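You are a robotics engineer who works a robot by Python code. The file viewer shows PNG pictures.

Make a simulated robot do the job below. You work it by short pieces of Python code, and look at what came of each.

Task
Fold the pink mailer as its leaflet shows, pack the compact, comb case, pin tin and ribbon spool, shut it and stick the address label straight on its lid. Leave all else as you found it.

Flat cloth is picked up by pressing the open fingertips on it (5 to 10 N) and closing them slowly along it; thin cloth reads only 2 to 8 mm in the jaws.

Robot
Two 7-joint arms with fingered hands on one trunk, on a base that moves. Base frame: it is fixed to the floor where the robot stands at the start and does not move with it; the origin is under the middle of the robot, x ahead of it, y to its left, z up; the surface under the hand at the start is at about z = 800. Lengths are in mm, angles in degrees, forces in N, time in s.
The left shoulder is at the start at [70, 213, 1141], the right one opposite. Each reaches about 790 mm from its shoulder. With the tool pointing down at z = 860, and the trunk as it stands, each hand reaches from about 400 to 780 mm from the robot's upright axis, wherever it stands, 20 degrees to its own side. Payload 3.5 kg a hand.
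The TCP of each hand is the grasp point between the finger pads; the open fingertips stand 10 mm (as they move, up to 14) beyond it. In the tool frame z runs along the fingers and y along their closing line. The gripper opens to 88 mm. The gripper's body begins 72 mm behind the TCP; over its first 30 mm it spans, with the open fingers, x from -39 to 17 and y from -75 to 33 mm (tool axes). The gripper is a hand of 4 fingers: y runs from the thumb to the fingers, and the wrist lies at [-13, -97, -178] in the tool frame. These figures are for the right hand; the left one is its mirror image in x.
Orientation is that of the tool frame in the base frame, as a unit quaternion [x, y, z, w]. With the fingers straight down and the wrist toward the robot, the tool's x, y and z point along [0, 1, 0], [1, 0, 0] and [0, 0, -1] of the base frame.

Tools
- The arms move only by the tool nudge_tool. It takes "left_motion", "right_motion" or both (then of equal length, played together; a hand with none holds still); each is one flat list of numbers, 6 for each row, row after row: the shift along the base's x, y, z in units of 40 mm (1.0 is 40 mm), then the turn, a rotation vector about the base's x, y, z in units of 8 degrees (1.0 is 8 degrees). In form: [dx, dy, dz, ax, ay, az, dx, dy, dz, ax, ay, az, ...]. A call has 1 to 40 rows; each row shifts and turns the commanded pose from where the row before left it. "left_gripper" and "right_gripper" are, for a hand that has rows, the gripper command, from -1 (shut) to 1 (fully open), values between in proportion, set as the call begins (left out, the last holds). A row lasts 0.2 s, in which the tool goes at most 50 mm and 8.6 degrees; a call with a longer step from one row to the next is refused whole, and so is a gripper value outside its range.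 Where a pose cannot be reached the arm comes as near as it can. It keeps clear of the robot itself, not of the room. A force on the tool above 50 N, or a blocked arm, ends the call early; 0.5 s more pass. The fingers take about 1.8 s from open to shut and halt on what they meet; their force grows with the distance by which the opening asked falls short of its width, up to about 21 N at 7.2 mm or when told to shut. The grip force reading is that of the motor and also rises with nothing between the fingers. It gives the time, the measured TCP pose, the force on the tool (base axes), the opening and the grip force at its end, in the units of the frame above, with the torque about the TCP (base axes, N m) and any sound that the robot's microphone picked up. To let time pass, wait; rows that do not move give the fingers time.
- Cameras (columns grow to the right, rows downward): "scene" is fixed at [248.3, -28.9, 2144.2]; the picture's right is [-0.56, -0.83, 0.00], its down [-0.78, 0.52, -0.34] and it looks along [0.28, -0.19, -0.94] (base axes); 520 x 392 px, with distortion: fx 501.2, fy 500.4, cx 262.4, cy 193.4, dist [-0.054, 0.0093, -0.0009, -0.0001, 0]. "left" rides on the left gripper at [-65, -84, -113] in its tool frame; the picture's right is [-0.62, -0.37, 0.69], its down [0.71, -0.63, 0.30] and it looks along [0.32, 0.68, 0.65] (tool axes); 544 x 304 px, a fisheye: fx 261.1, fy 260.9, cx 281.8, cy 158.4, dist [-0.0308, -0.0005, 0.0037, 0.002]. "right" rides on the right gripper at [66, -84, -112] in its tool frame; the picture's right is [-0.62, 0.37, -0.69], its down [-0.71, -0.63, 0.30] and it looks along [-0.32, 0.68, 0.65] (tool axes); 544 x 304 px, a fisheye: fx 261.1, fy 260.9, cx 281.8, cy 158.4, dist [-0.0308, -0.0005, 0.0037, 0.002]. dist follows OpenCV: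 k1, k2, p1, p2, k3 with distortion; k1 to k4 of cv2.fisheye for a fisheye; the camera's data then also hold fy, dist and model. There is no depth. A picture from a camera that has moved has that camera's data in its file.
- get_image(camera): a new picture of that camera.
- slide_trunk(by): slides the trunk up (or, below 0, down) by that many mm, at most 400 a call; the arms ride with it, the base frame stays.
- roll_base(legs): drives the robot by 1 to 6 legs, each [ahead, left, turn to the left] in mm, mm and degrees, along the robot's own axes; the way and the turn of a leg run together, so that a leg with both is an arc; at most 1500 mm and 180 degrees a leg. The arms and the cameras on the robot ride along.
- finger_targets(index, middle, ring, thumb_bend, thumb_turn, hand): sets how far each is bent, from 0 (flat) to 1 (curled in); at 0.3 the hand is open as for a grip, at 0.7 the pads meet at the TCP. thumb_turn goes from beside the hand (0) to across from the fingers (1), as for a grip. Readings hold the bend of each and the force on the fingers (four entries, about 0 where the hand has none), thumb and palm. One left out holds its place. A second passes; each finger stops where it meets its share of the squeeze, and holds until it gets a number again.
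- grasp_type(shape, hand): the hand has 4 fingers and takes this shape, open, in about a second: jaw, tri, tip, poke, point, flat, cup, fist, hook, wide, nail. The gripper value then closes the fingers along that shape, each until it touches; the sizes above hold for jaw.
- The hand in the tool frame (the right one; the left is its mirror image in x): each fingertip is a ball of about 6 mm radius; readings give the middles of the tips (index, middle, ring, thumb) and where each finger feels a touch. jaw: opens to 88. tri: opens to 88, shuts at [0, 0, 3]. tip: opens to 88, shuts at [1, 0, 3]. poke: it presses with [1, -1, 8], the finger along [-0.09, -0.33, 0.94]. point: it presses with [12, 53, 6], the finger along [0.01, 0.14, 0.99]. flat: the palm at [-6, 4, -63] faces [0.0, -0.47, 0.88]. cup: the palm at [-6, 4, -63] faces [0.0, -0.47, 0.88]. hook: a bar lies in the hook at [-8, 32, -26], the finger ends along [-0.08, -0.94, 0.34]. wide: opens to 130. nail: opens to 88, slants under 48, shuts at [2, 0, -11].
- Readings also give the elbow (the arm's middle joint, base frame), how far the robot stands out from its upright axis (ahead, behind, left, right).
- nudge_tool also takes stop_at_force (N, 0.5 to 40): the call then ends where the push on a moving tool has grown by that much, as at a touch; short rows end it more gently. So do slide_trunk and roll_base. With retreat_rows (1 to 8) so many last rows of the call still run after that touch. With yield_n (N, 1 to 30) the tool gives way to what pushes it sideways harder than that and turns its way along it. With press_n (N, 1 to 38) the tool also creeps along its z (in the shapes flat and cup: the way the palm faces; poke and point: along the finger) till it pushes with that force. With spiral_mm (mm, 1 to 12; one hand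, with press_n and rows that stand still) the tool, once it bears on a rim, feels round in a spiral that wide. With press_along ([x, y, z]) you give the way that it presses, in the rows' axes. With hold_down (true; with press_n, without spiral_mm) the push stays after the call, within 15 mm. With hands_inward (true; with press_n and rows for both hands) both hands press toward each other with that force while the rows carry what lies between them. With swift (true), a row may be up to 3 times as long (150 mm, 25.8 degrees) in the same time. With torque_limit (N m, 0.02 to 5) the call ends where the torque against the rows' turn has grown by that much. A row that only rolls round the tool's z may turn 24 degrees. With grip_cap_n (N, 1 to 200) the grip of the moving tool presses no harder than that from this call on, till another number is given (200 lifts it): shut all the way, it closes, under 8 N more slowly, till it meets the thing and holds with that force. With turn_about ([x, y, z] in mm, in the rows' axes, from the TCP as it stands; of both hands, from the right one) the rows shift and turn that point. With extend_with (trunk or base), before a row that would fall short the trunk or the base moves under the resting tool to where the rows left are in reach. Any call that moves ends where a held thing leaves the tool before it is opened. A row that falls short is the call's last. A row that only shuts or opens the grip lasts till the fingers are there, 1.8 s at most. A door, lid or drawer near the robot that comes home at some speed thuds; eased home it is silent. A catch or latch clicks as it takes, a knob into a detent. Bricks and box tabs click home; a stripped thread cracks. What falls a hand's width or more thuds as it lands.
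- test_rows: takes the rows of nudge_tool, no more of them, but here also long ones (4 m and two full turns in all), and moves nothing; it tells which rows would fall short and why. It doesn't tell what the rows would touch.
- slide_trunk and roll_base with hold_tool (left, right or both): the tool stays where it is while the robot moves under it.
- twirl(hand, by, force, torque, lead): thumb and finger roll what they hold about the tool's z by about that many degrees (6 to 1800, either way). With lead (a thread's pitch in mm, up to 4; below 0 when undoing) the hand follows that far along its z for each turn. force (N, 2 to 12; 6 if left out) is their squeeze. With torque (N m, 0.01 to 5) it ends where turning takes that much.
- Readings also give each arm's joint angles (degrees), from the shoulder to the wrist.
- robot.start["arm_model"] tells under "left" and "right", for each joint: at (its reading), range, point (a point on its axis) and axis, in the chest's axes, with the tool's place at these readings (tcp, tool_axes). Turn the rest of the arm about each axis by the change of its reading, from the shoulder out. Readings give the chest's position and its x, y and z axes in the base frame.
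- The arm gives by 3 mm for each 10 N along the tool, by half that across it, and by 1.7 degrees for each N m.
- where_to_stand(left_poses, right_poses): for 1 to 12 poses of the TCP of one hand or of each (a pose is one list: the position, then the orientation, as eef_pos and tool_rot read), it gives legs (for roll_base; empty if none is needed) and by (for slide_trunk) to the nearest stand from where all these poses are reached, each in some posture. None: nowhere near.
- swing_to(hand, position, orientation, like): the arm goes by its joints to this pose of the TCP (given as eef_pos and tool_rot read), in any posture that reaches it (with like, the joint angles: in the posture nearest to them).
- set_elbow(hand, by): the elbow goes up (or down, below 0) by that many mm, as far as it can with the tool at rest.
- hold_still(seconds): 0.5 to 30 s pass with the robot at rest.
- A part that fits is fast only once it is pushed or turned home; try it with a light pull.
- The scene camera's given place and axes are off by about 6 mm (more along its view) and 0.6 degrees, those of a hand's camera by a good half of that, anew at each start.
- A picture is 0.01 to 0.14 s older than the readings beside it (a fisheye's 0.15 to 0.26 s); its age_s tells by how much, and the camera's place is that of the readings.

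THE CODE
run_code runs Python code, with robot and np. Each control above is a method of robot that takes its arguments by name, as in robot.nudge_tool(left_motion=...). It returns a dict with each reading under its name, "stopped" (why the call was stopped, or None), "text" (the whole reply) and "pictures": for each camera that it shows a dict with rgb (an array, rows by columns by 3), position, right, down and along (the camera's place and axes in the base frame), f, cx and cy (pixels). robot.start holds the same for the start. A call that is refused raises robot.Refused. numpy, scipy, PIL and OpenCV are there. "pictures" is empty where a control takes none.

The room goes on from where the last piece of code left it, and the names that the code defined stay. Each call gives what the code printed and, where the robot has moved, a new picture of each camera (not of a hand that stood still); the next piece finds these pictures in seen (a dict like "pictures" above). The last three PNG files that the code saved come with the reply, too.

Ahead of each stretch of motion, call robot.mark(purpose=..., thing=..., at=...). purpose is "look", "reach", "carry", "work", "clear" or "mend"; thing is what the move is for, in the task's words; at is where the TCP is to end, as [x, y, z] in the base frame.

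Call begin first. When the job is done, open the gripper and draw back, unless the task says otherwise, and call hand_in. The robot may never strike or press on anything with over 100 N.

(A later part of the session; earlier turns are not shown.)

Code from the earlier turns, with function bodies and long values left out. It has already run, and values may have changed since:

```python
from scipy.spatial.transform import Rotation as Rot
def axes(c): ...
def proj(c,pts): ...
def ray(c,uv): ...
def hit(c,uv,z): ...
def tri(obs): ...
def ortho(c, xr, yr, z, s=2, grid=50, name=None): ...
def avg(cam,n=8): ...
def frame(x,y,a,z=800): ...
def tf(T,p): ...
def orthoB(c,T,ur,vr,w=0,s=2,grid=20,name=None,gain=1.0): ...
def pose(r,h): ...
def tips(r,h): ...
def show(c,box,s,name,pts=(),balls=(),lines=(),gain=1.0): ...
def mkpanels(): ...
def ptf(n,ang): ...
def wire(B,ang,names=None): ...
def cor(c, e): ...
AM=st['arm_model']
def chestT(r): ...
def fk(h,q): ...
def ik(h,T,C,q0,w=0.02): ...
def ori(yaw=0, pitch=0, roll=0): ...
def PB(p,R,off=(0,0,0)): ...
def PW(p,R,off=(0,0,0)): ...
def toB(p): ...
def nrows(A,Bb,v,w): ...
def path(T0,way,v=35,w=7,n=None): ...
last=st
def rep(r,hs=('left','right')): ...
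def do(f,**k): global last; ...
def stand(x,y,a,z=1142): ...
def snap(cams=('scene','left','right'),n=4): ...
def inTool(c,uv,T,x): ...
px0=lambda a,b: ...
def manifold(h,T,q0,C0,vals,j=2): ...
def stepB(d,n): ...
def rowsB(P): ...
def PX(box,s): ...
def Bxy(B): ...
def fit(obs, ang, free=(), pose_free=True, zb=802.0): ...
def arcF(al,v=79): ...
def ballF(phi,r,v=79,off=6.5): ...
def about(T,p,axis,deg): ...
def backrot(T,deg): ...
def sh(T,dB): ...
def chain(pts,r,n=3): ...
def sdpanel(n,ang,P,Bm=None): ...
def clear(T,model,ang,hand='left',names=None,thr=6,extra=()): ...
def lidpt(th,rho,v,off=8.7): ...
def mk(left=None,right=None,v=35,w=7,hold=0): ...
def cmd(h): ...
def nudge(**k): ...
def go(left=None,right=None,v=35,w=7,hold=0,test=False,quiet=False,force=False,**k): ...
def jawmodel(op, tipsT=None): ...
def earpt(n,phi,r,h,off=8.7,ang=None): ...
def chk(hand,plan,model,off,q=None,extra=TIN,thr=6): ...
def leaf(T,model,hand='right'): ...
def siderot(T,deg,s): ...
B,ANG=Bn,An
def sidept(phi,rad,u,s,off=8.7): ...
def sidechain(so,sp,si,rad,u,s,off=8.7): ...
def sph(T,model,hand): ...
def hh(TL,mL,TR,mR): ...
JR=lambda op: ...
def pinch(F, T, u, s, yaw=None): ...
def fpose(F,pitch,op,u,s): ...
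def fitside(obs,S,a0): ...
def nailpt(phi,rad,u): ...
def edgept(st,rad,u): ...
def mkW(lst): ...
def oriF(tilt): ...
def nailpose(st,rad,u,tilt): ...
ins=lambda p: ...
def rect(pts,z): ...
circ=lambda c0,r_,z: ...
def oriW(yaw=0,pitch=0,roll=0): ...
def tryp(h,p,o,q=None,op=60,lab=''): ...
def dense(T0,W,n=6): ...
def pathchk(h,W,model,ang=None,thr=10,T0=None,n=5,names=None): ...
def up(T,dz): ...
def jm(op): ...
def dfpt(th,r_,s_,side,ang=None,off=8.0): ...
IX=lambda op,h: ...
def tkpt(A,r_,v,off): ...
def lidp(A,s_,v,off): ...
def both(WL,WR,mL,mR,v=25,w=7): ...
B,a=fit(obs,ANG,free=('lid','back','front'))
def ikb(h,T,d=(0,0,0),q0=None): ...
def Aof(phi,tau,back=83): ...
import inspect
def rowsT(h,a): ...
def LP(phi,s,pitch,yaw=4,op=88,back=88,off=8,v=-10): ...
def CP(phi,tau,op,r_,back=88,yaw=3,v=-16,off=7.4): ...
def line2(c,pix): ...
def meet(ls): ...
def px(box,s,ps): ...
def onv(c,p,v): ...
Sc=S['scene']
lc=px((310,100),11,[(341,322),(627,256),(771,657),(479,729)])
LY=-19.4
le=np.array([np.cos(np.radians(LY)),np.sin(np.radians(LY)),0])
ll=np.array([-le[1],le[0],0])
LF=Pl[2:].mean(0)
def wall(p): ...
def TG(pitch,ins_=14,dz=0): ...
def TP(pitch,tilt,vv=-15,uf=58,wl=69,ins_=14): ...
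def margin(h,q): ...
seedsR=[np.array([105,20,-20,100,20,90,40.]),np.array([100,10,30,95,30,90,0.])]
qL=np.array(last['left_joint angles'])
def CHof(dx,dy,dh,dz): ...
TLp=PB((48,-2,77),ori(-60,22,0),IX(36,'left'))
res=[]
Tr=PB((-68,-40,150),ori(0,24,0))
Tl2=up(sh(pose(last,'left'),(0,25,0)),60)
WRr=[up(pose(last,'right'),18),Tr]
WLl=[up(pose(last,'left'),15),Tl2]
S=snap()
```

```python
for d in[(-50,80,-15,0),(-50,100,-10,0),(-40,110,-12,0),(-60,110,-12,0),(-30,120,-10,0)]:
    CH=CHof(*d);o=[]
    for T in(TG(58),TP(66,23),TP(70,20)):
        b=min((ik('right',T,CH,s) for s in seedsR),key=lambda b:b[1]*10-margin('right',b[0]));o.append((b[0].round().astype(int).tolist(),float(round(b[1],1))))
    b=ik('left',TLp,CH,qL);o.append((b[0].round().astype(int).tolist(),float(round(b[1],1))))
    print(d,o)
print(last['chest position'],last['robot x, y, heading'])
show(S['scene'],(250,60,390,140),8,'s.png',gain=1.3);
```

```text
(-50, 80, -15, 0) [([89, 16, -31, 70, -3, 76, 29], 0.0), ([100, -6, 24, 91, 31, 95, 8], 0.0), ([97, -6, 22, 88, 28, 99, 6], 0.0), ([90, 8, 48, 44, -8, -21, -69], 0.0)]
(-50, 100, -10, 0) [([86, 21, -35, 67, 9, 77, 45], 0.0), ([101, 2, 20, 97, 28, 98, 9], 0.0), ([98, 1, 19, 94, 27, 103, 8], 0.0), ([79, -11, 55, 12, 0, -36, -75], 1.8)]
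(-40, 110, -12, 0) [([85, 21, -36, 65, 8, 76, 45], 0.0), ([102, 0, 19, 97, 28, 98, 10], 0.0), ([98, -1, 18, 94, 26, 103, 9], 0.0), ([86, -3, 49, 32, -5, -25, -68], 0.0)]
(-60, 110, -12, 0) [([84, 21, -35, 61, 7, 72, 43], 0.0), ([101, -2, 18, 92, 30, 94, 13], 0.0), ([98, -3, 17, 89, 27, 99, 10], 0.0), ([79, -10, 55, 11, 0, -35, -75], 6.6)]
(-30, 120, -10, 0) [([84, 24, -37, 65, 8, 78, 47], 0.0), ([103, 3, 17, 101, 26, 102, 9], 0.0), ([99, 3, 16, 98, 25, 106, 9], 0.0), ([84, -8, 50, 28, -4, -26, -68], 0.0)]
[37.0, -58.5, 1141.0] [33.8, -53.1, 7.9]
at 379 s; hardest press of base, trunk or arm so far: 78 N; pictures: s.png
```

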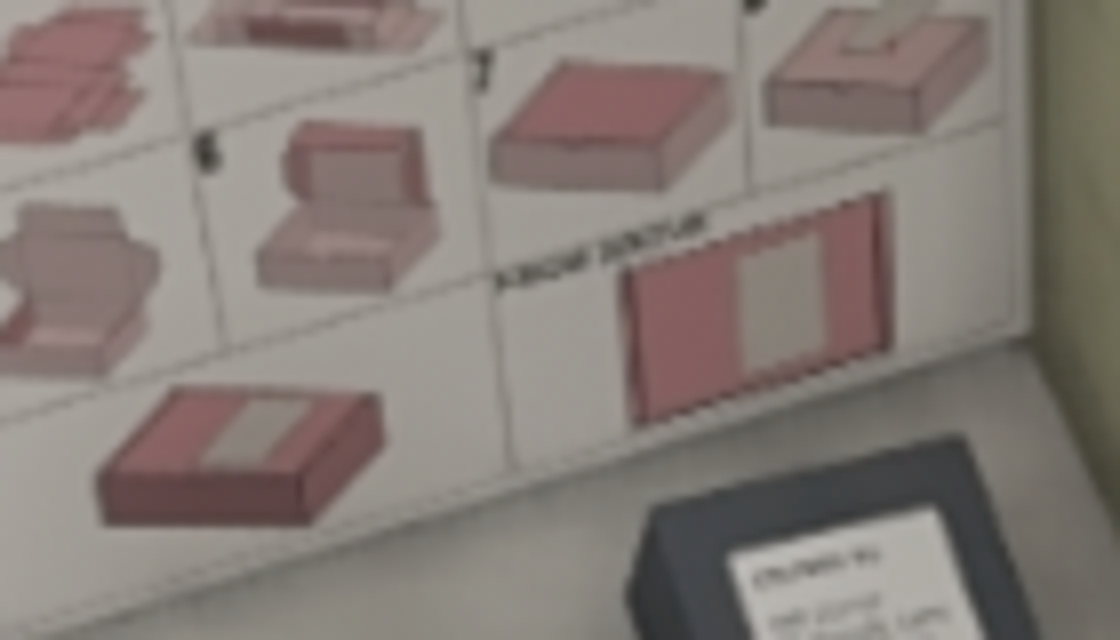

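```python
Tpre=PW(LF-le*45+[0,0,10],oriW(LY,56,0),(0,0,3))
robot.mark(purpose='reach',thing='address label',at=Tpre[:3,3].round().tolist())
r=do(robot.roll_base,legs=[[-35,85,-14]],hold_tool='left');rep(r)
print(last['robot x, y, heading'],last['chest position'])
WR=[PW((480,-380,950),oriW(-17,42,0)),Tpre]
pathchk('right',WR+[TG(58)],jm(34),thr=25,n=4)
go(right=WR+[TG(58)],test=True)
```

```text
t 381.6 stopped: None
left W [612.5  67.3 902. ] B [-10.5 164.2 100. ] ypr [-65.1  28.2   0.3] F [-0.5, 0.2, 0.2] open 36.5 ff [0.0, 0.1, 0.1, 0.0, 0.1, 0.1]
   tipsB [[-5.3, 141.3, 108.4], [7.8, 147.3, 109.3], [19.7, 154.0, 111.5], [-19.6, 183.0, 87.0]] q [103.6, 36.3, 37.8, 82.8, -21.0, -16.6, -80.2] elb [347.9, 368.0, 1174.8]
right W [ 484.  -175.3  950.2] B [-138.7  -78.6  148.2] ypr [-14.1  23.9  -0.2] F [-0.9, 0.9, -0.3] open 32.9 ff [0.0, 0.0, 0.0, 0.0, 0.0, 0.1]
   tipsB [[-117.1, -79.5, 154.3], [-118.6, -93.0, 154.0], [-123.3, -106.4, 157.8], [-159.2, -72.6, 135.8]] q [137.6, -4.1, 27.6, 132.1, 52.4, 43.8, 42.8] elb [265.8, -183.4, 1341.2]
[-1.2, 24.6, -6.0] [1.3, 27.2, 1140.3]
right 0.75 [ 480. -380.  950.] [113. -20. -39. 127.   2.  82.  46.] 0.1 elb [ 323. -134. 1231.] []
right 1.75 [ 483. -547.  884.] [ 93.  14. -38.  91.   3.  91.  41.] 0.0 elb [ 318. -307. 1131.] []
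right 2.75 [ 539. -566.  874.] [ 88.  17. -34.  73.   4.  81.  39.] 0.0 elb [ 310. -321. 1109.] []
13 every row is in reach
at 382 s; hardest press of base, trunk or arm so far: 78 N; pictures: scene, right
```

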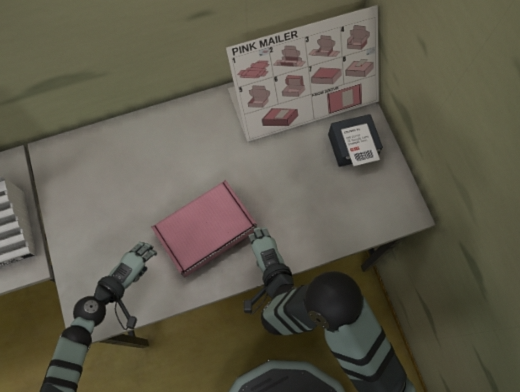

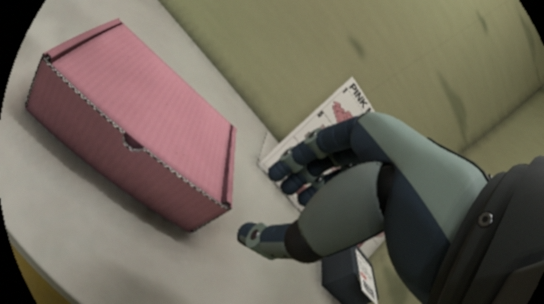

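```python
WR=[PW((535,-340,960),oriW(-10,27,0)),PW((500,-490,935),oriW(-15,42,0)),Tpre]
pathchk('right',WR+[TG(58)],jm(34),thr=25,n=4)
q=np.array(last['right_joint angles']);CH=chestT(last)
for T in dense(pose(last,'right'),WR,4):
    q,e,pp=ik('right',T,CH,q);M=np.concatenate([np.array(v,float) for v in jm(34).values()]);M[:,0]*=-1;P=tf(T,M[:,:3])
    d=P-LF;a_=d@le;b_=d@ll
    dl=np.sqrt(np.maximum(-a_,0)**2+np.maximum(np.abs(b_)-57,0)**2+np.maximum(d[:,2],0)**2)-M[:,3]
    print(T[:3,3].round(),q.round(),'disp',dl.min().round(),'table',(P[:,2]-M[:,3]-800.6).min().round(),'wall',(wall(P)-M[:,3]).min().round())
```

```text
right 0.75 [ 535. -340.  960.] [141.  27.  -6. 117. -11.  40. -30.] 0.0 elb [ 218. -344. 1327.] []
right 1.75 [ 500. -490.  935.] [130.  48. -22. 103. -55.  40. -63.] 0.0 elb [ 185. -432. 1241.] []
right 2.75 [ 483. -547.  884.] [ 94.  55.  -5.  78. -80.  48. -72.] 0.0 elb [ 190. -448. 1124.] []
right 3.75 [ 539. -566.  874.] [ 85.  50.   5.  60. -64.  48. -55.] 0.0 elb [ 209. -434. 1097.] []
[ 497. -216.  953.] [139.   7.  19. 130.  37.  49.  22.] disp 276.0 table 134.0 wall 408.0
[ 510. -258.  955.] [140.  15.   9. 128.  17.  49.  -1.] disp 238.0 table 136.0 wall 369.0
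[ 522. -299.  958.] [141.  22.   1. 123.   1.  46. -19.] disp 201.0 table 138.0 wall 329.0
[ 535. -340.  960.] [141.  27.  -6. 117. -11.  40. -30.] disp 167.0 table 141.0 wall 289.0
[ 526. -378.  954.] [139.  32. -12. 116. -23.  43. -41.] disp 135.0 table 133.0 wall 254.0
[ 518. -415.  948.] [137.  37. -17. 113. -35.  43. -51.] disp 106.0 table 126.0 wall 219.0
[ 509. -452.  941.] [134.  43. -21. 109. -46.  42. -58.] disp 86.0 table 118.0 wall 184.0
[ 500. -490.  935.] [130.  48. -22. 103. -55.  40. -63.] disp 74.0 table 111.0 wall 150.0
[ 496. -504.  922.] [122.  51. -19.  98. -62.  42. -67.] disp 66.0 table 97.0 wall 139.0
[ 492. -518.  909.] [114.  53. -15.  93. -69.  43. -71.] disp 55.0 table 83.0 wall 128.0
[ 488. -533.  897.] [104.  55. -10.  86. -75.  45. -72.] disp 46.0 table 70.0 wall 117.0
[ 483. -547.  884.] [ 94.  55.  -5.  78. -80.  48. -72.] disp 37.0 table 55.0 wall 106.0
at 382 s; hardest press of base, trunk or arm so far: 78 N; pictures: none, as the robot has not moved
```

```python
go(right=WR+[TG(58)],test=True)
r=go(right=WR,v=40,w=7)
S=snap()
def labelpoly(F,yaw,tilt=0,L=115.7,Wd=77.1):
    e=np.array([np.cos(np.radians(yaw))*np.cos(np.radians(tilt)),np.sin(np.radians(yaw))*np.cos(np.radians(tilt)),-np.sin(np.radians(tilt))]);l=np.array([-np.sin(np.radians(yaw)),np.cos(np.radians(yaw)),0])
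    return np.array([F+l*Wd/2,F+l*Wd/2+e*L,F-l*Wd/2+e*L,F-l*Wd/2,F+l*Wd/2])
show(S['right'],(0,0,544,304),2,'r.png',lines=[labelpoly(LF,LY)],gain=1.2)
show(S['scene'],(310,100,420,220),8,'s.png',lines=[labelpoly(LF,LY)],pts=tips(last,'right'),gain=1.3);
```

```text
14 every row is in reach
t 385.0 stopped: None
right W [ 483.  -547.7  883.4] B [-139.1 -451.    81.4] ypr [-19.4  56.1   0.3] F [-0.4, -0.8, -0.8] open 32.8 ff [0.1, 0.1, 0.2, 0.0, 0.0, 0.0]
   tipsB [[-123.9, -451.7, 97.8], [-126.7, -465.0, 98.6], [-135.0, -477.4, 100.8], [-149.7, -446.4, 59.5]] q [93.9, 57.2, -0.9, 79.3, -79.3, 45.1, -75.0] elb [178.5, -457.9, 1120.1]
at 385 s; hardest press of base, trunk or arm so far: 78 N; pictures: scene, right, r.png, s.png
```

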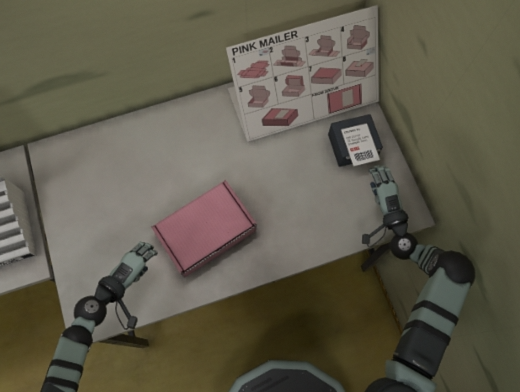

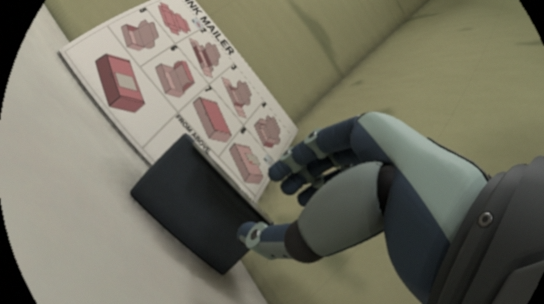

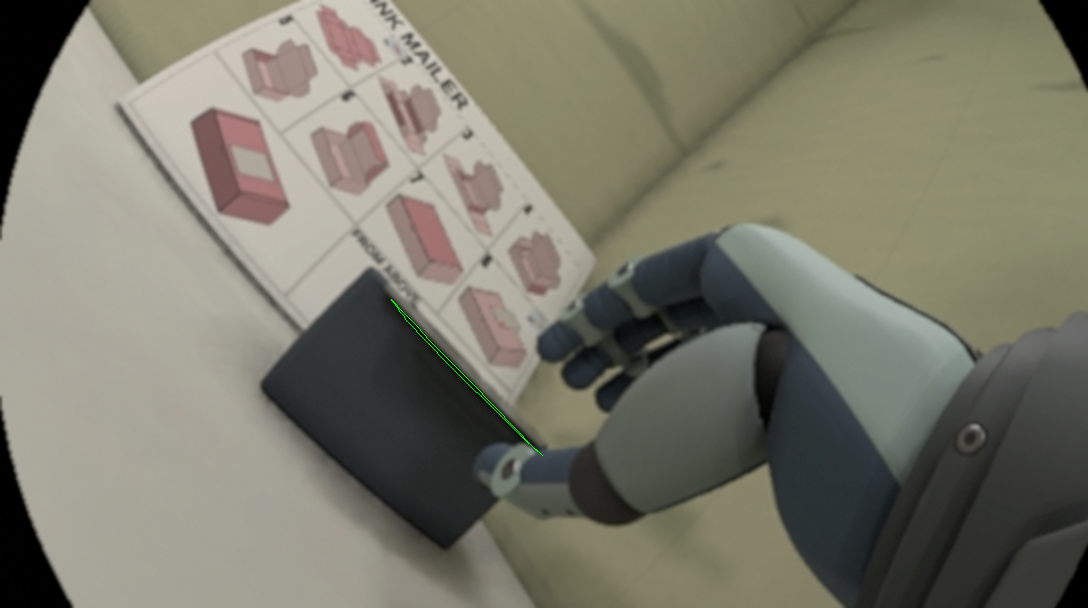

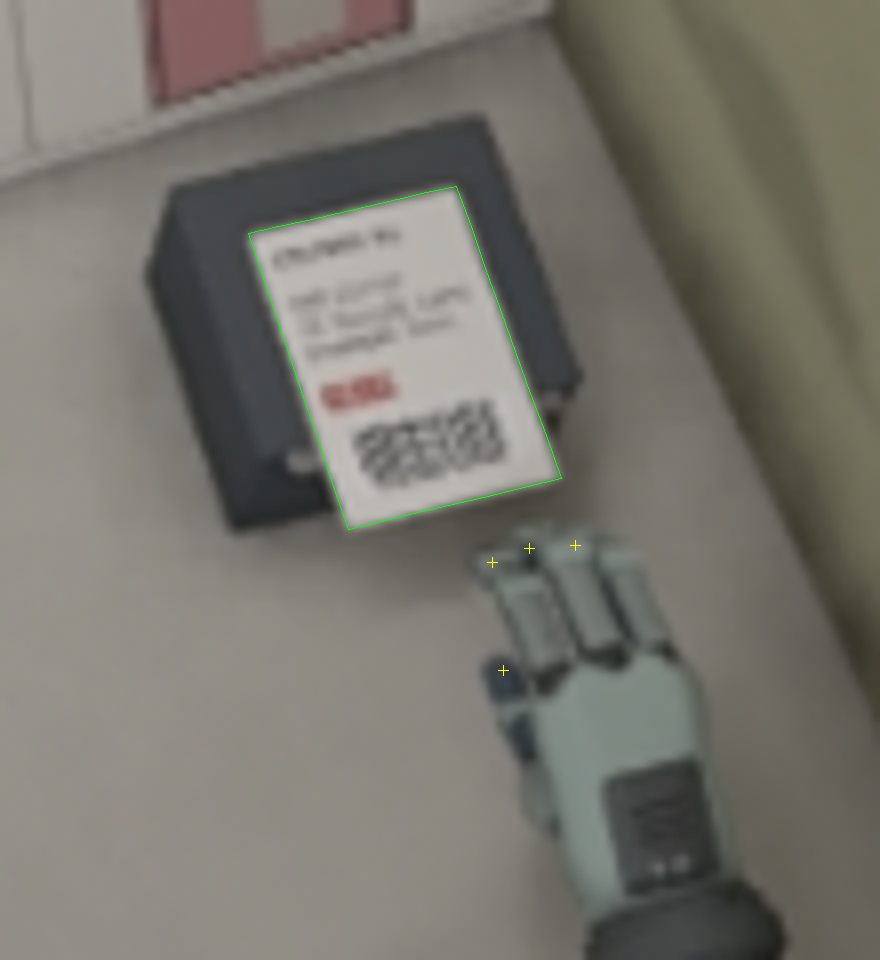

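```python
show(S['right'],(175,120,295,240),8,'r.png',gain=1.5,pts=list(labelpoly(LF,LY)[:4]));print(S['right']['position'].round())
show(S['scene'],(322,78,368,118),22,'s.png',gain=1.2);
show(S['right'],(85,45,155,120),13,'l.png',gain=1.1);
```

```text
[ 371. -440.  875.]
at 385 s; hardest press of base, trunk or arm so far: 78 N; pictures: r.png, s.png, l.png
```

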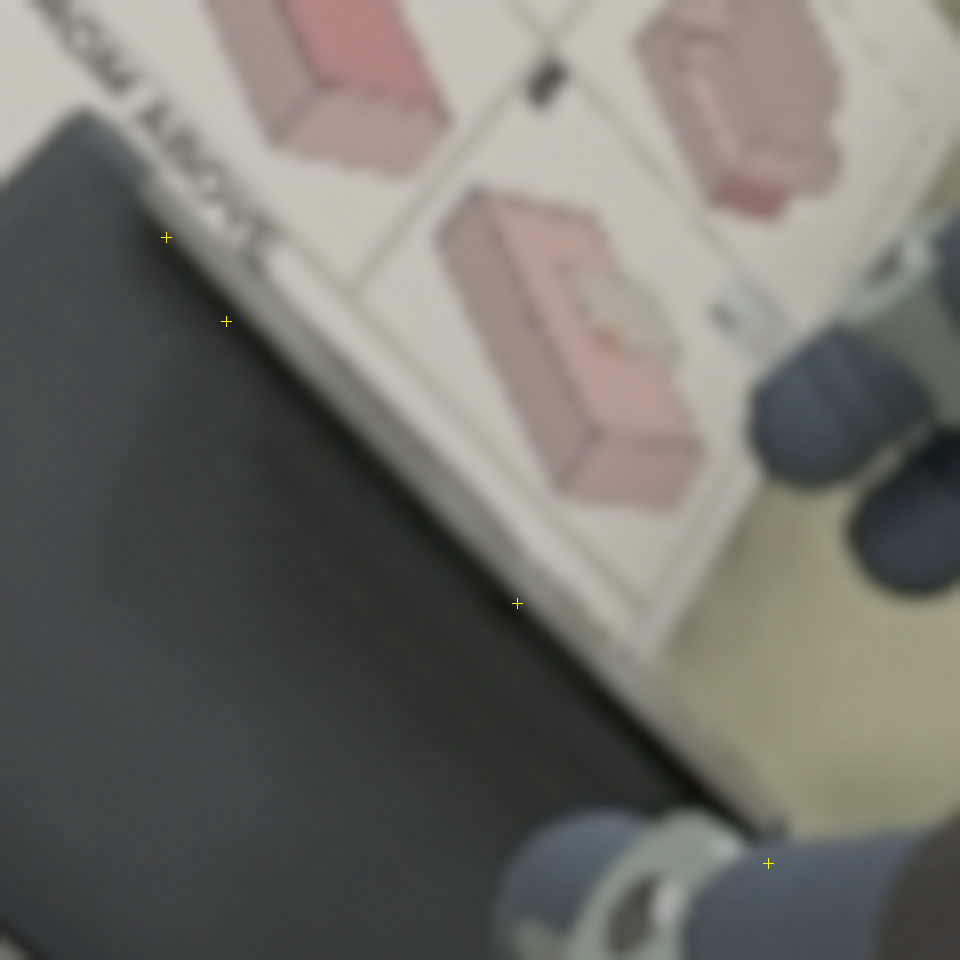

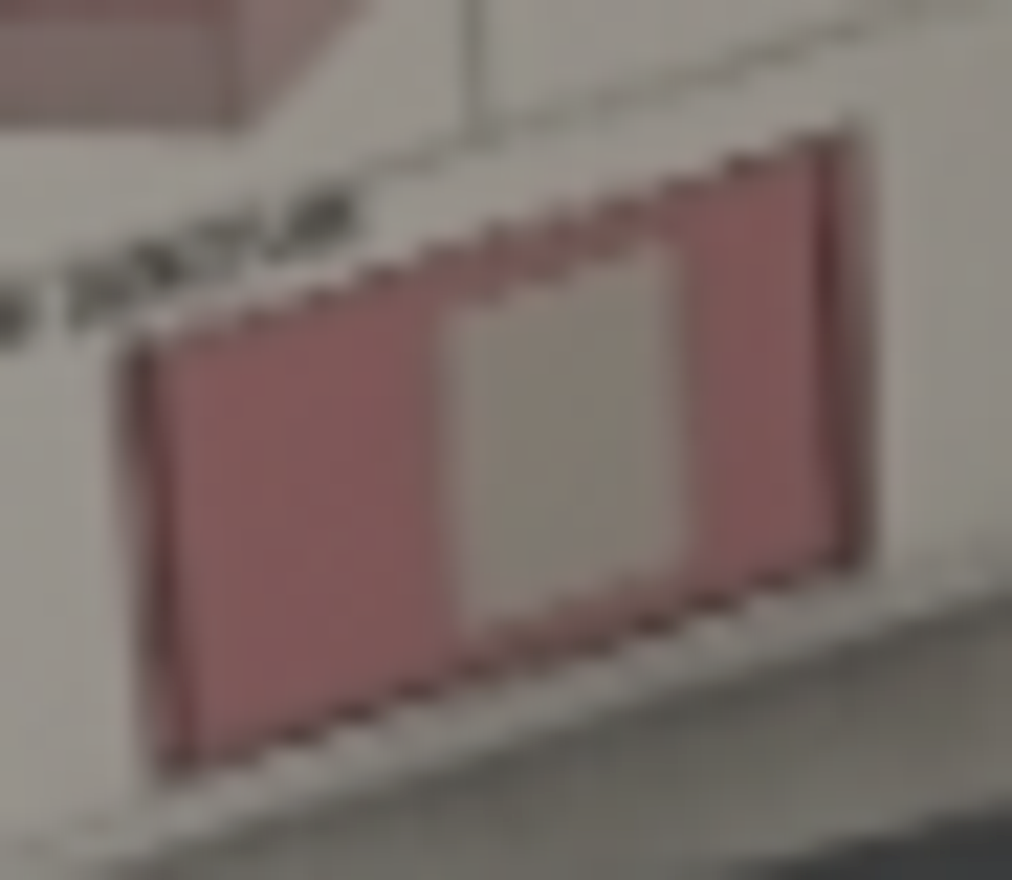

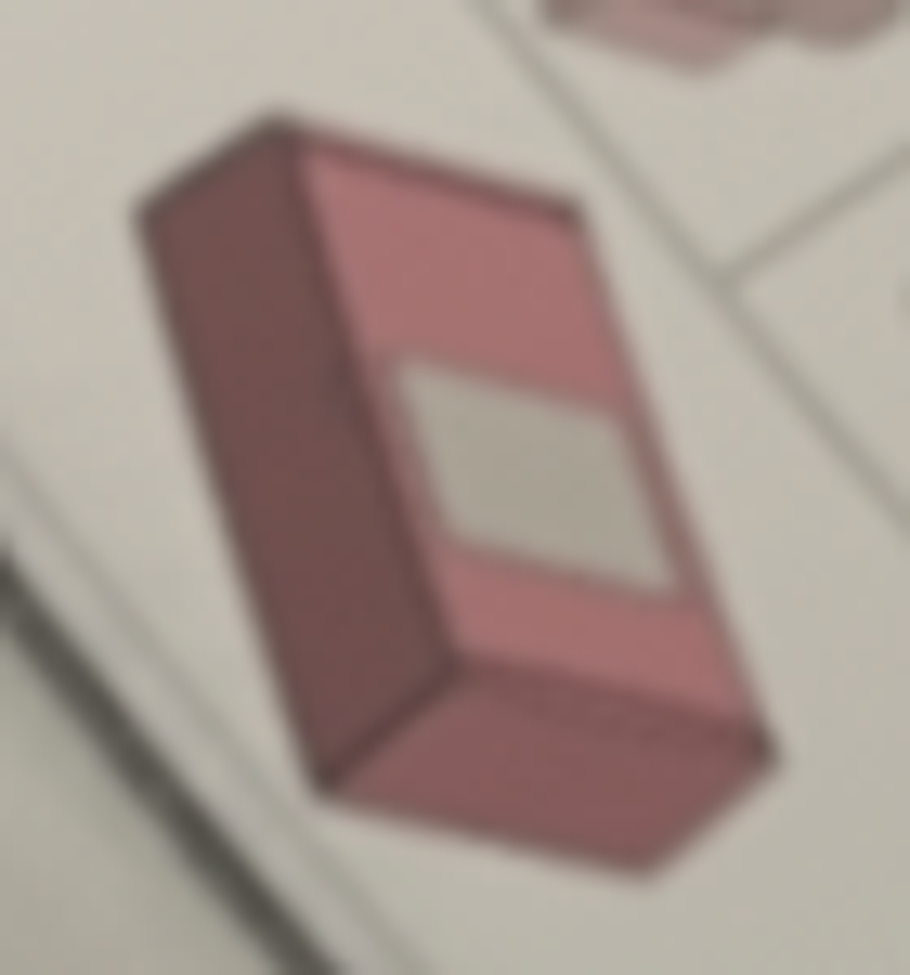

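```python
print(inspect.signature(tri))
def tri2(obs):
    A_=np.zeros((3,3));b_=np.zeros(3)
    for c,p in obs:
        d=ray(c,p);d=d/np.linalg.norm(d);M=np.eye(3)-np.outer(d,d);A_+=M;b_+=M@c['position']
    x=np.linalg.solve(A_,b_);return x.round(1),[(proj(c,x)-p).round(1).tolist() for c,p in obs]
pr=px((175,120),8,[(275,255),(90,105),(150,195),(780,830)])
print('label FL',tri2([(S['right'],pr[0]),(S['scene'],lc[3])]))
print('disp top FL',tri2([(S['right'],pr[1]),(S['scene'],px((310,100),11,[(362,622)])[0])]))
print('disp foot FL',tri2([(S['right'],px((0,0),2,[(261,386)])[0]),(S['scene'],px((310,100),11,[(320,735)])[0])]))
# height of the label's front edge along its length
for p in px((175,120),8,[(275,255),(400,390),(530,540),(610,630)]):
    d=ray(S['right'],p);t=((LF-S['right']['position'])@le)/(d@le);x=S['right']['position']+t*d;print((x-LF)@ll,x[2])
print(proj(S['right'],tips(last,'right')).round(1))
show(S['right'],(200,140,300,260),9,'r.png',gain=1.2,balls=[(p,6) for p in tips(last,'right')]);
```

```text
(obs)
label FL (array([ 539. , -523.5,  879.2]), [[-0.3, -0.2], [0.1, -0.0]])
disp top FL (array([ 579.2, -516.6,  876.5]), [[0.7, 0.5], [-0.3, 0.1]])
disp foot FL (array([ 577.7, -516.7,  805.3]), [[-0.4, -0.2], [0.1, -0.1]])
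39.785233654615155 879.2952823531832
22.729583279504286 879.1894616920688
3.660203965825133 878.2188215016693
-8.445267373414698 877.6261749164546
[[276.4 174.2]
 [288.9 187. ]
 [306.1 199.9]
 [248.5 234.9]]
at 385 s; hardest press of base, trunk or arm so far: 78 N; pictures: r.png
```

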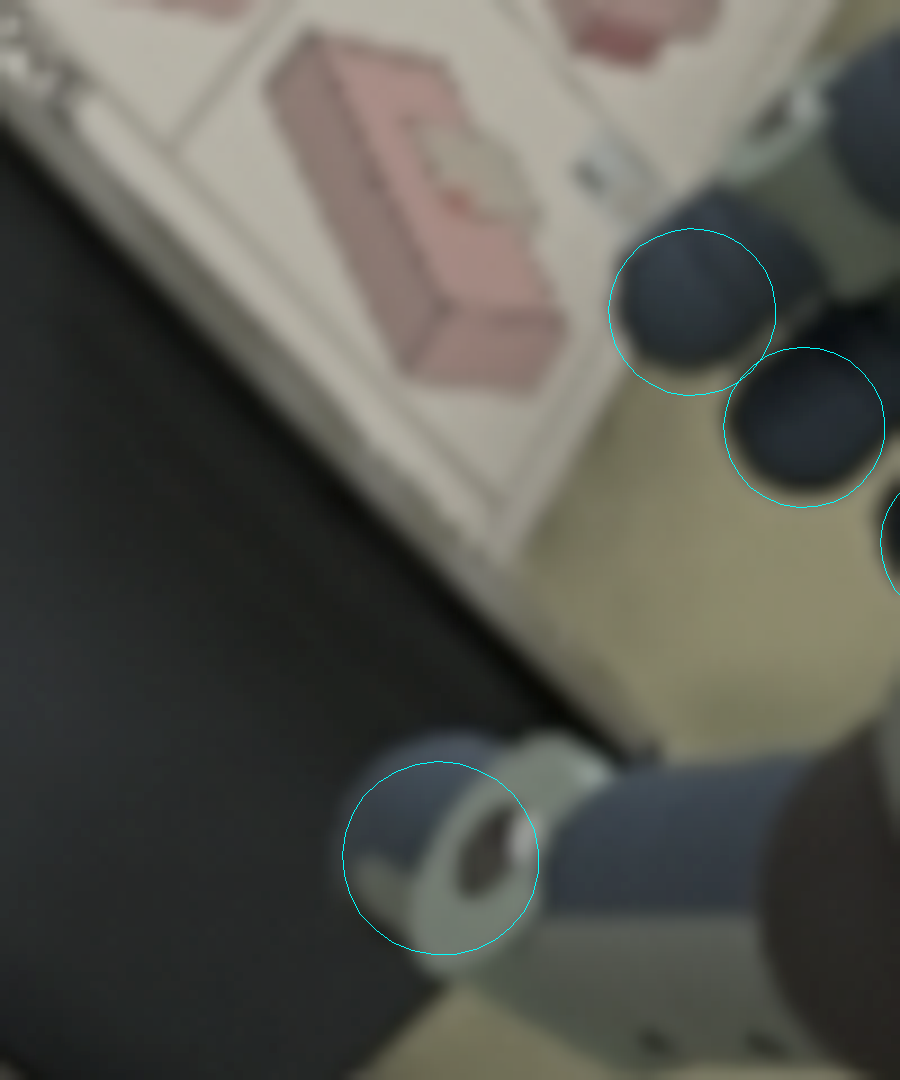

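```python
Pl=np.array([hit(Sc,p,875.5) for p in lc]);LF=Pl[2:].mean(0);print(LF)
Tg=TG(62,14)
W=[PW(LF-le*12+[0,0,1],oriW(LY,61,0),(0,0,3)),Tg]
go(right=W,test=True)
M=np.concatenate([np.array(v,float) for v in jm(34).values()]);M[:,0]*=-1;P=tf(Tg,M[:,:3]);print('table',(P[:,2]-M[:,3]-800.6).min().round(),'wall',(wall(P)-M[:,3]).min().round())
robot.mark(purpose='reach',thing='address label',at=Tg[:3,3].round().tolist())
r=go(right=W,v=16,w=4)
S=snap(('scene','right'))
print(tips(last,'right').round(1),((tips(last,'right')-LF)@le).round(1))
show(S['right'],(150,80,350,280),5,'r.png',lines=[labelpoly(LF,LY)],gain=1.2)
show(S['scene'],(320,110,410,200),10,'s.png',lines=[labelpoly(LF,LY)],pts=tips(last,'right'),gain=1.3);
```

```text
[ 527.46093184 -561.07431298  875.5       ]
2 every row is in reach
table 32.0 wall 102.0
t 386.6 stopped: None
right W [ 537.2 -562.9  876.5] B [ -84.9 -466.1   74.5] ypr [-18.8  62.1  -0.3] F [0.3, -0.3, 0.6] open 32.8 ff [0.0, 0.0, 0.0, 0.0, 0.1, 0.1]
   tipsB [[-71.3, -466.1, 92.3], [-74.2, -479.4, 93.3], [-82.7, -491.7, 95.2], [-93.3, -462.4, 51.5]] q [77.7, 52.1, 15.4, 56.5, -69.7, 46.0, -62.4] elb [195.2, -436.2, 1075.1]
[[ 550.8 -562.9  894.3]
 [ 547.9 -576.2  895.3]
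 [ 539.4 -588.5  897.2]
 [ 528.8 -559.2  853.5]] [22.6 24.3 20.4  0.7]
at 387 s; hardest press of base, trunk or arm so far: 78 N; pictures: scene, right, r.png, s.png
```

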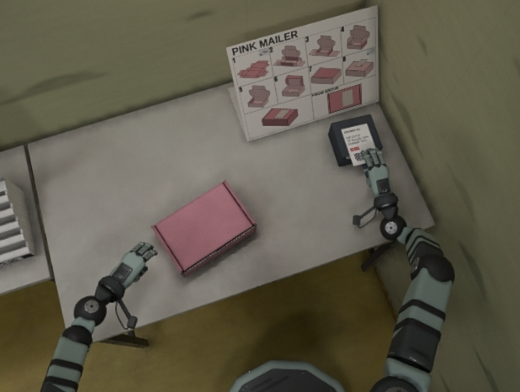

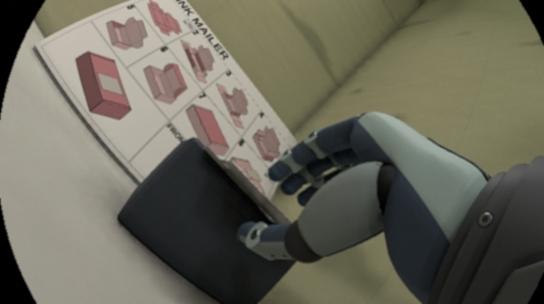

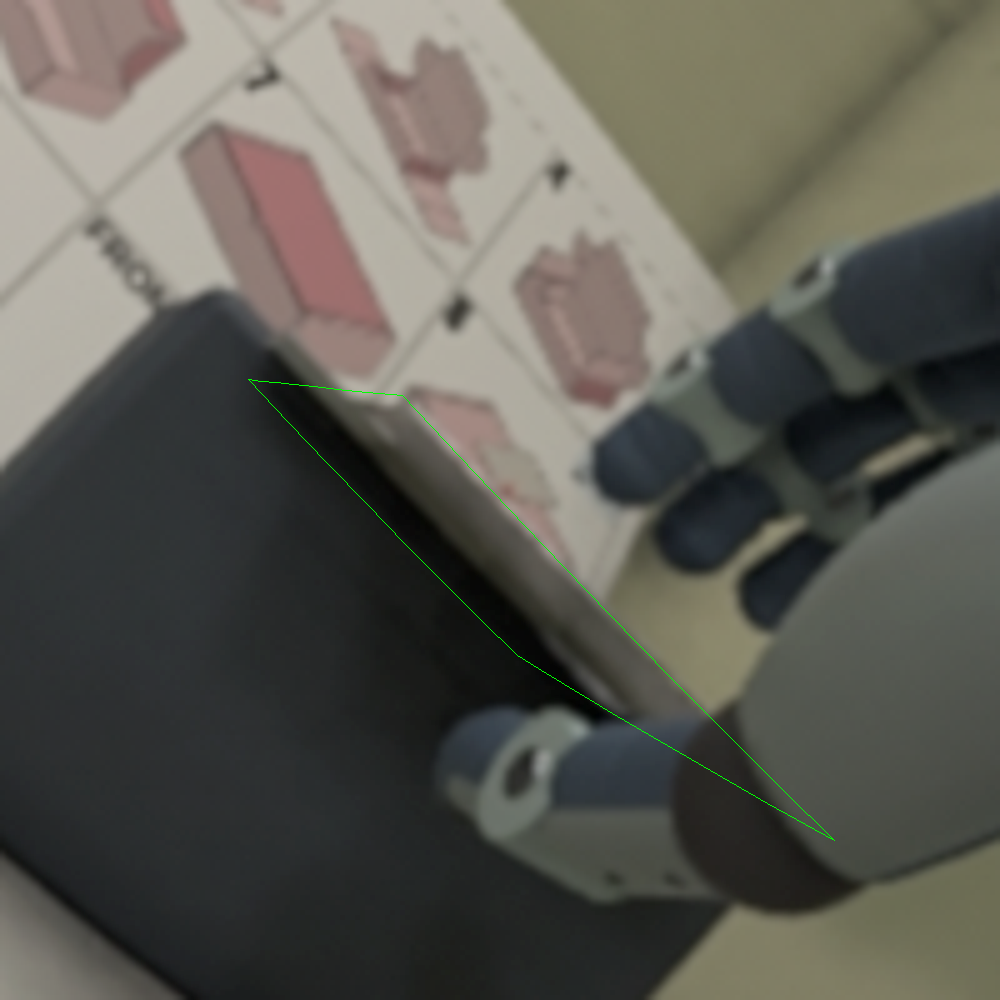

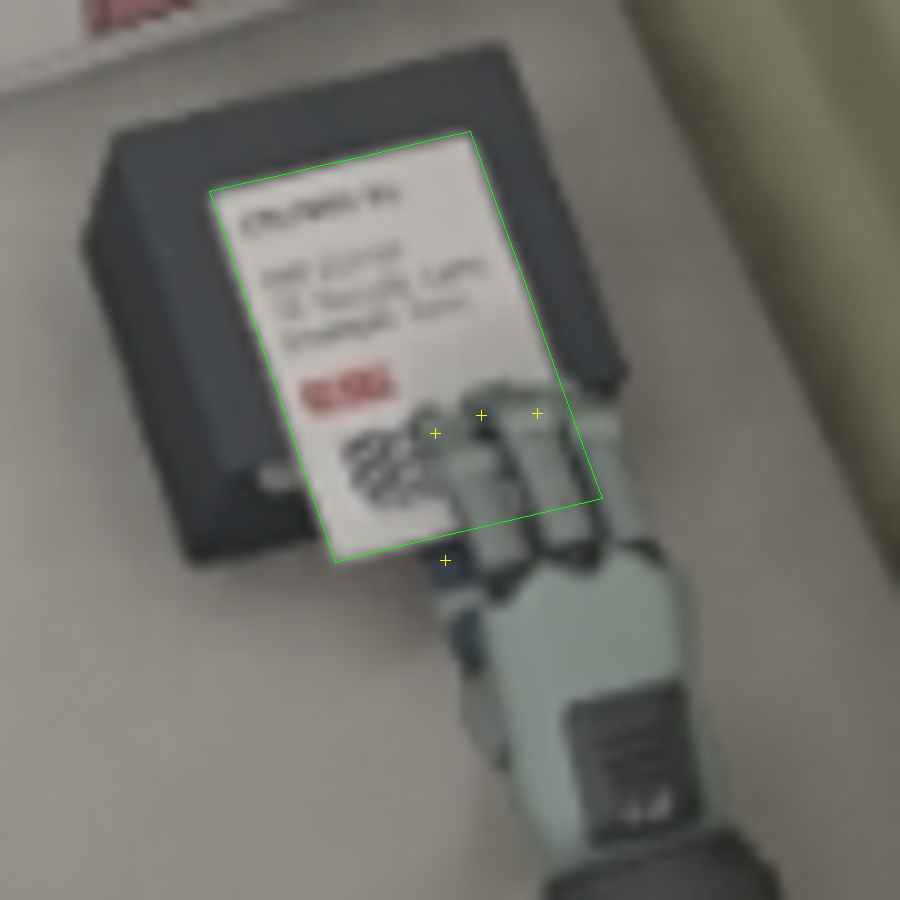

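```python
robot.mark(purpose='carry',thing='address label',at=TP(66,23,vv=-21)[:3,3].round().tolist())
d=le*1.5/40
r=nudge(right_motion=[d[0],d[1],0,0,0,0]+[0]*6*6,right_gripper=-1,grip_cap_n=12);rep(r,('right',))
print(r['right_moment'],r['right_grip_force'])
S=snap(('scene','right'))
show(S['right'],(150,80,350,280),5,'r.png',lines=[labelpoly(LF,LY)],gain=1.2)
show(S['scene'],(320,110,410,200),10,'s.png',lines=[labelpoly(LF,LY)],pts=tips(last,'right'),gain=1.3);
```

```text
t 388.5 stopped: None
right W [ 539.5 -563.3  878. ] B [ -82.6 -466.5   76. ] ypr [-18.7  62.3  -0.5] F [0.5, -1.1, 2.2] open 0.0 ff [8.7, 3.4, 2.4, 0.0, 11.7, 0.0]
   tipsB [[-76.1, -463.4, 77.0], [-80.8, -476.3, 77.9], [-89.0, -488.7, 77.7], [-83.3, -466.6, 70.1]] q [77.5, 51.9, 15.6, 56.0, -69.6, 46.1, -62.2] elb [197.1, -436.1, 1080.0]
  > left_mean force: [0.11, -0.15, 0.17]
  > right_mean force: [0.34, 0.06, 0.66]
  > right_touch: [[5.0, -0.5, 5.8], [-11.4, 0.3, 7.2], [-22.8, -1.5, 2.4], [0.9, -5.9, -8.0]]
[-0.12, -0.14, 0.07] 12.4
at 388 s; hardest press of base, trunk or arm so far: 78 N; pictures: scene, right, r.png, s.png
```

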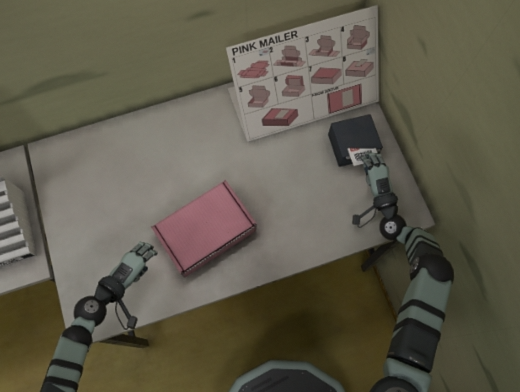

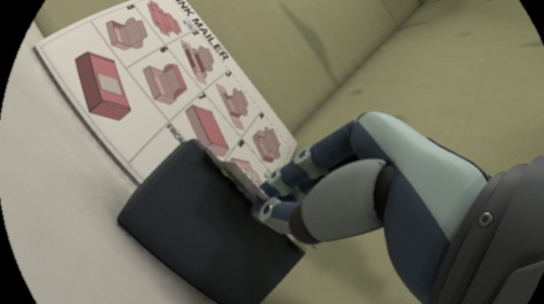

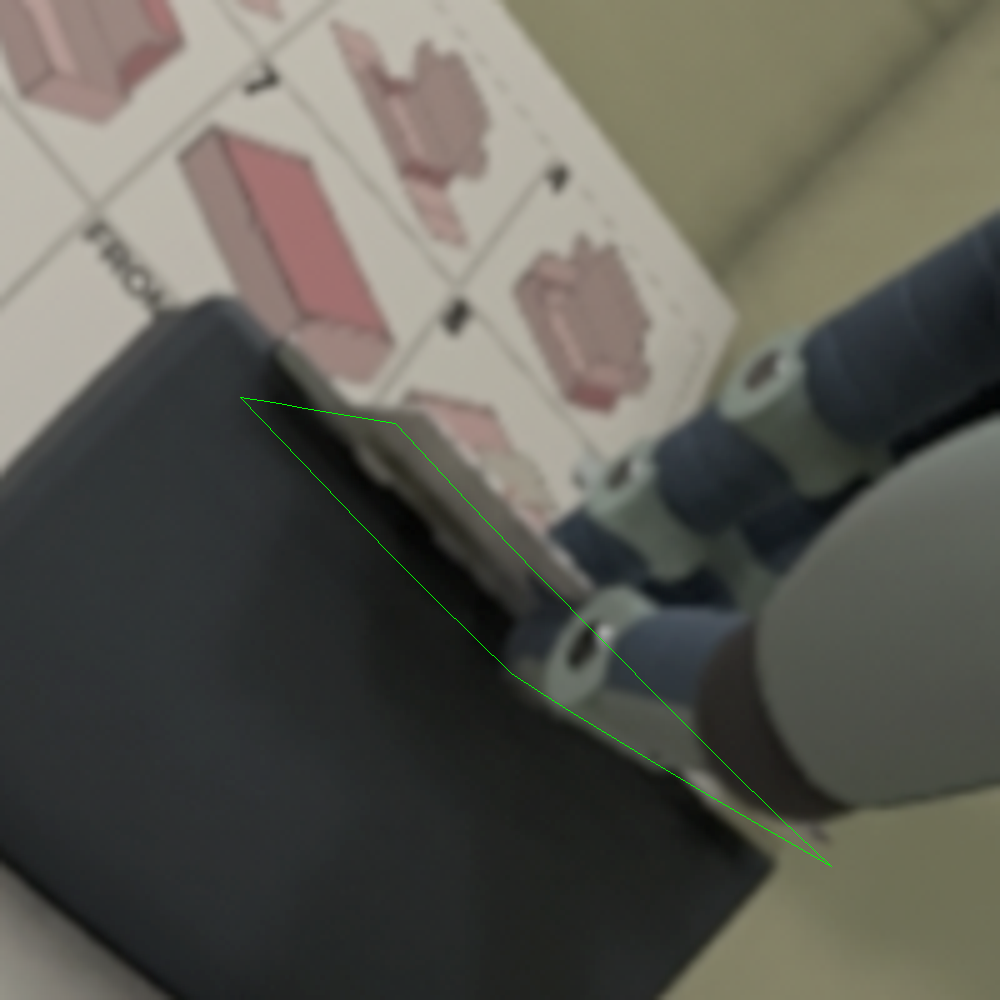

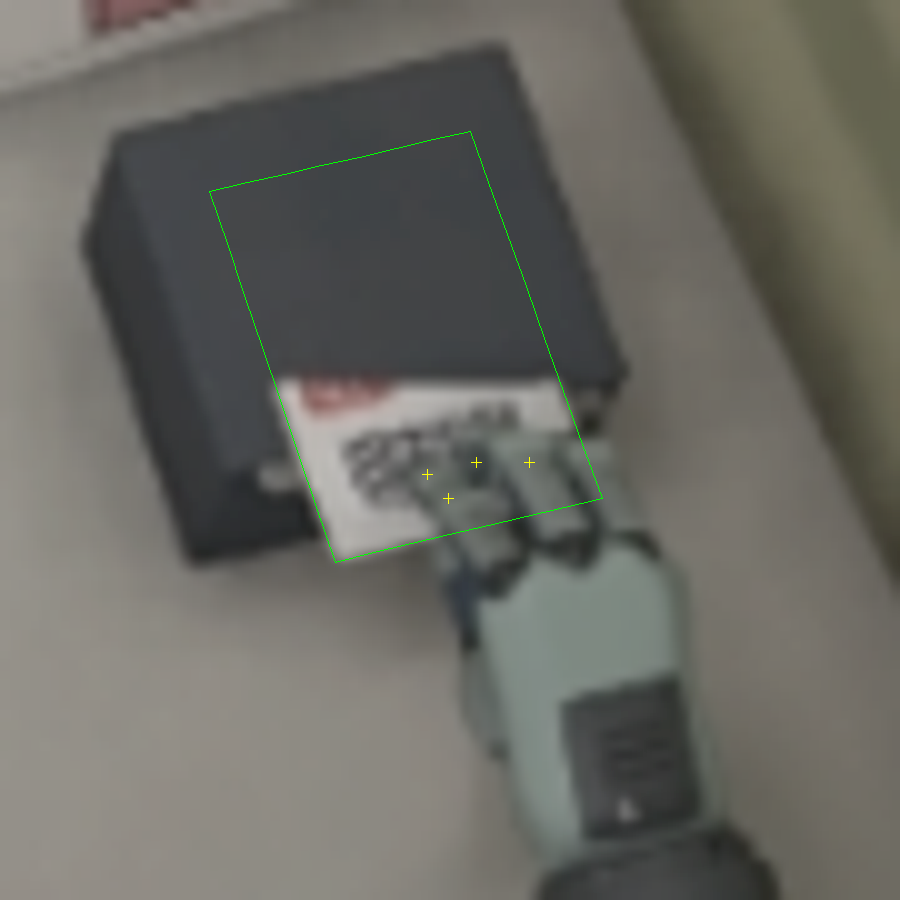

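```python
T0=pose(last,'right')
def shW(T,d): T=T.copy();T[:3,3]+=d;return T
W=[shW(T0,-le*6+[0,0,16]),shW(T0,-le*20+[0,0,45])]
r=go(right=W,v=8,stop_at_force=10)
print(r['right_moment'],r['right_grip_force'],r['right_touch'] if 'right_touch' in r else None)
S=snap(('scene','right'))
show(S['right'],(100,40,380,300),4,'r.png',gain=1.2)
show(S['scene'],(320,110,410,200),10,'s.png',lines=[labelpoly(LF,LY)],pts=tips(last,'right'),gain=1.3);
```

```text
t 391.0 stopped: None
right W [ 521.5 -555.9  924.4] B [-100.6 -459.1  122.4] ypr [-18.7  62.   -0.5] F [-1.1, -0.2, 0.4] open 0.0 ff [7.3, 1.1, 1.6, 0.0, 9.9, 0.1]
   tipsB [[-93.5, -454.0, 123.5], [-100.3, -470.2, 123.4], [-108.8, -480.8, 123.7], [-100.4, -458.0, 117.4]] q [93.2, 58.1, 8.4, 73.1, -74.2, 42.3, -73.9] elb [177.4, -456.3, 1126.5]
  > right_touch: [[6.8, -1.2, 3.3], [-9.1, -2.2, 3.1], [-21.8, -3.6, -0.1], [0.5, -0.9, 1.3]]
[-0.01, 0.02, 0.02] 12.3 [[6.8, -1.2, 3.3], [-9.1, -2.2, 3.1], [-21.8, -3.6, -0.1], [0.5, -0.9, 1.3]]
at 391 s; hardest press of base, trunk or arm so far: 78 N; pictures: scene, right, r.png, s.png
```

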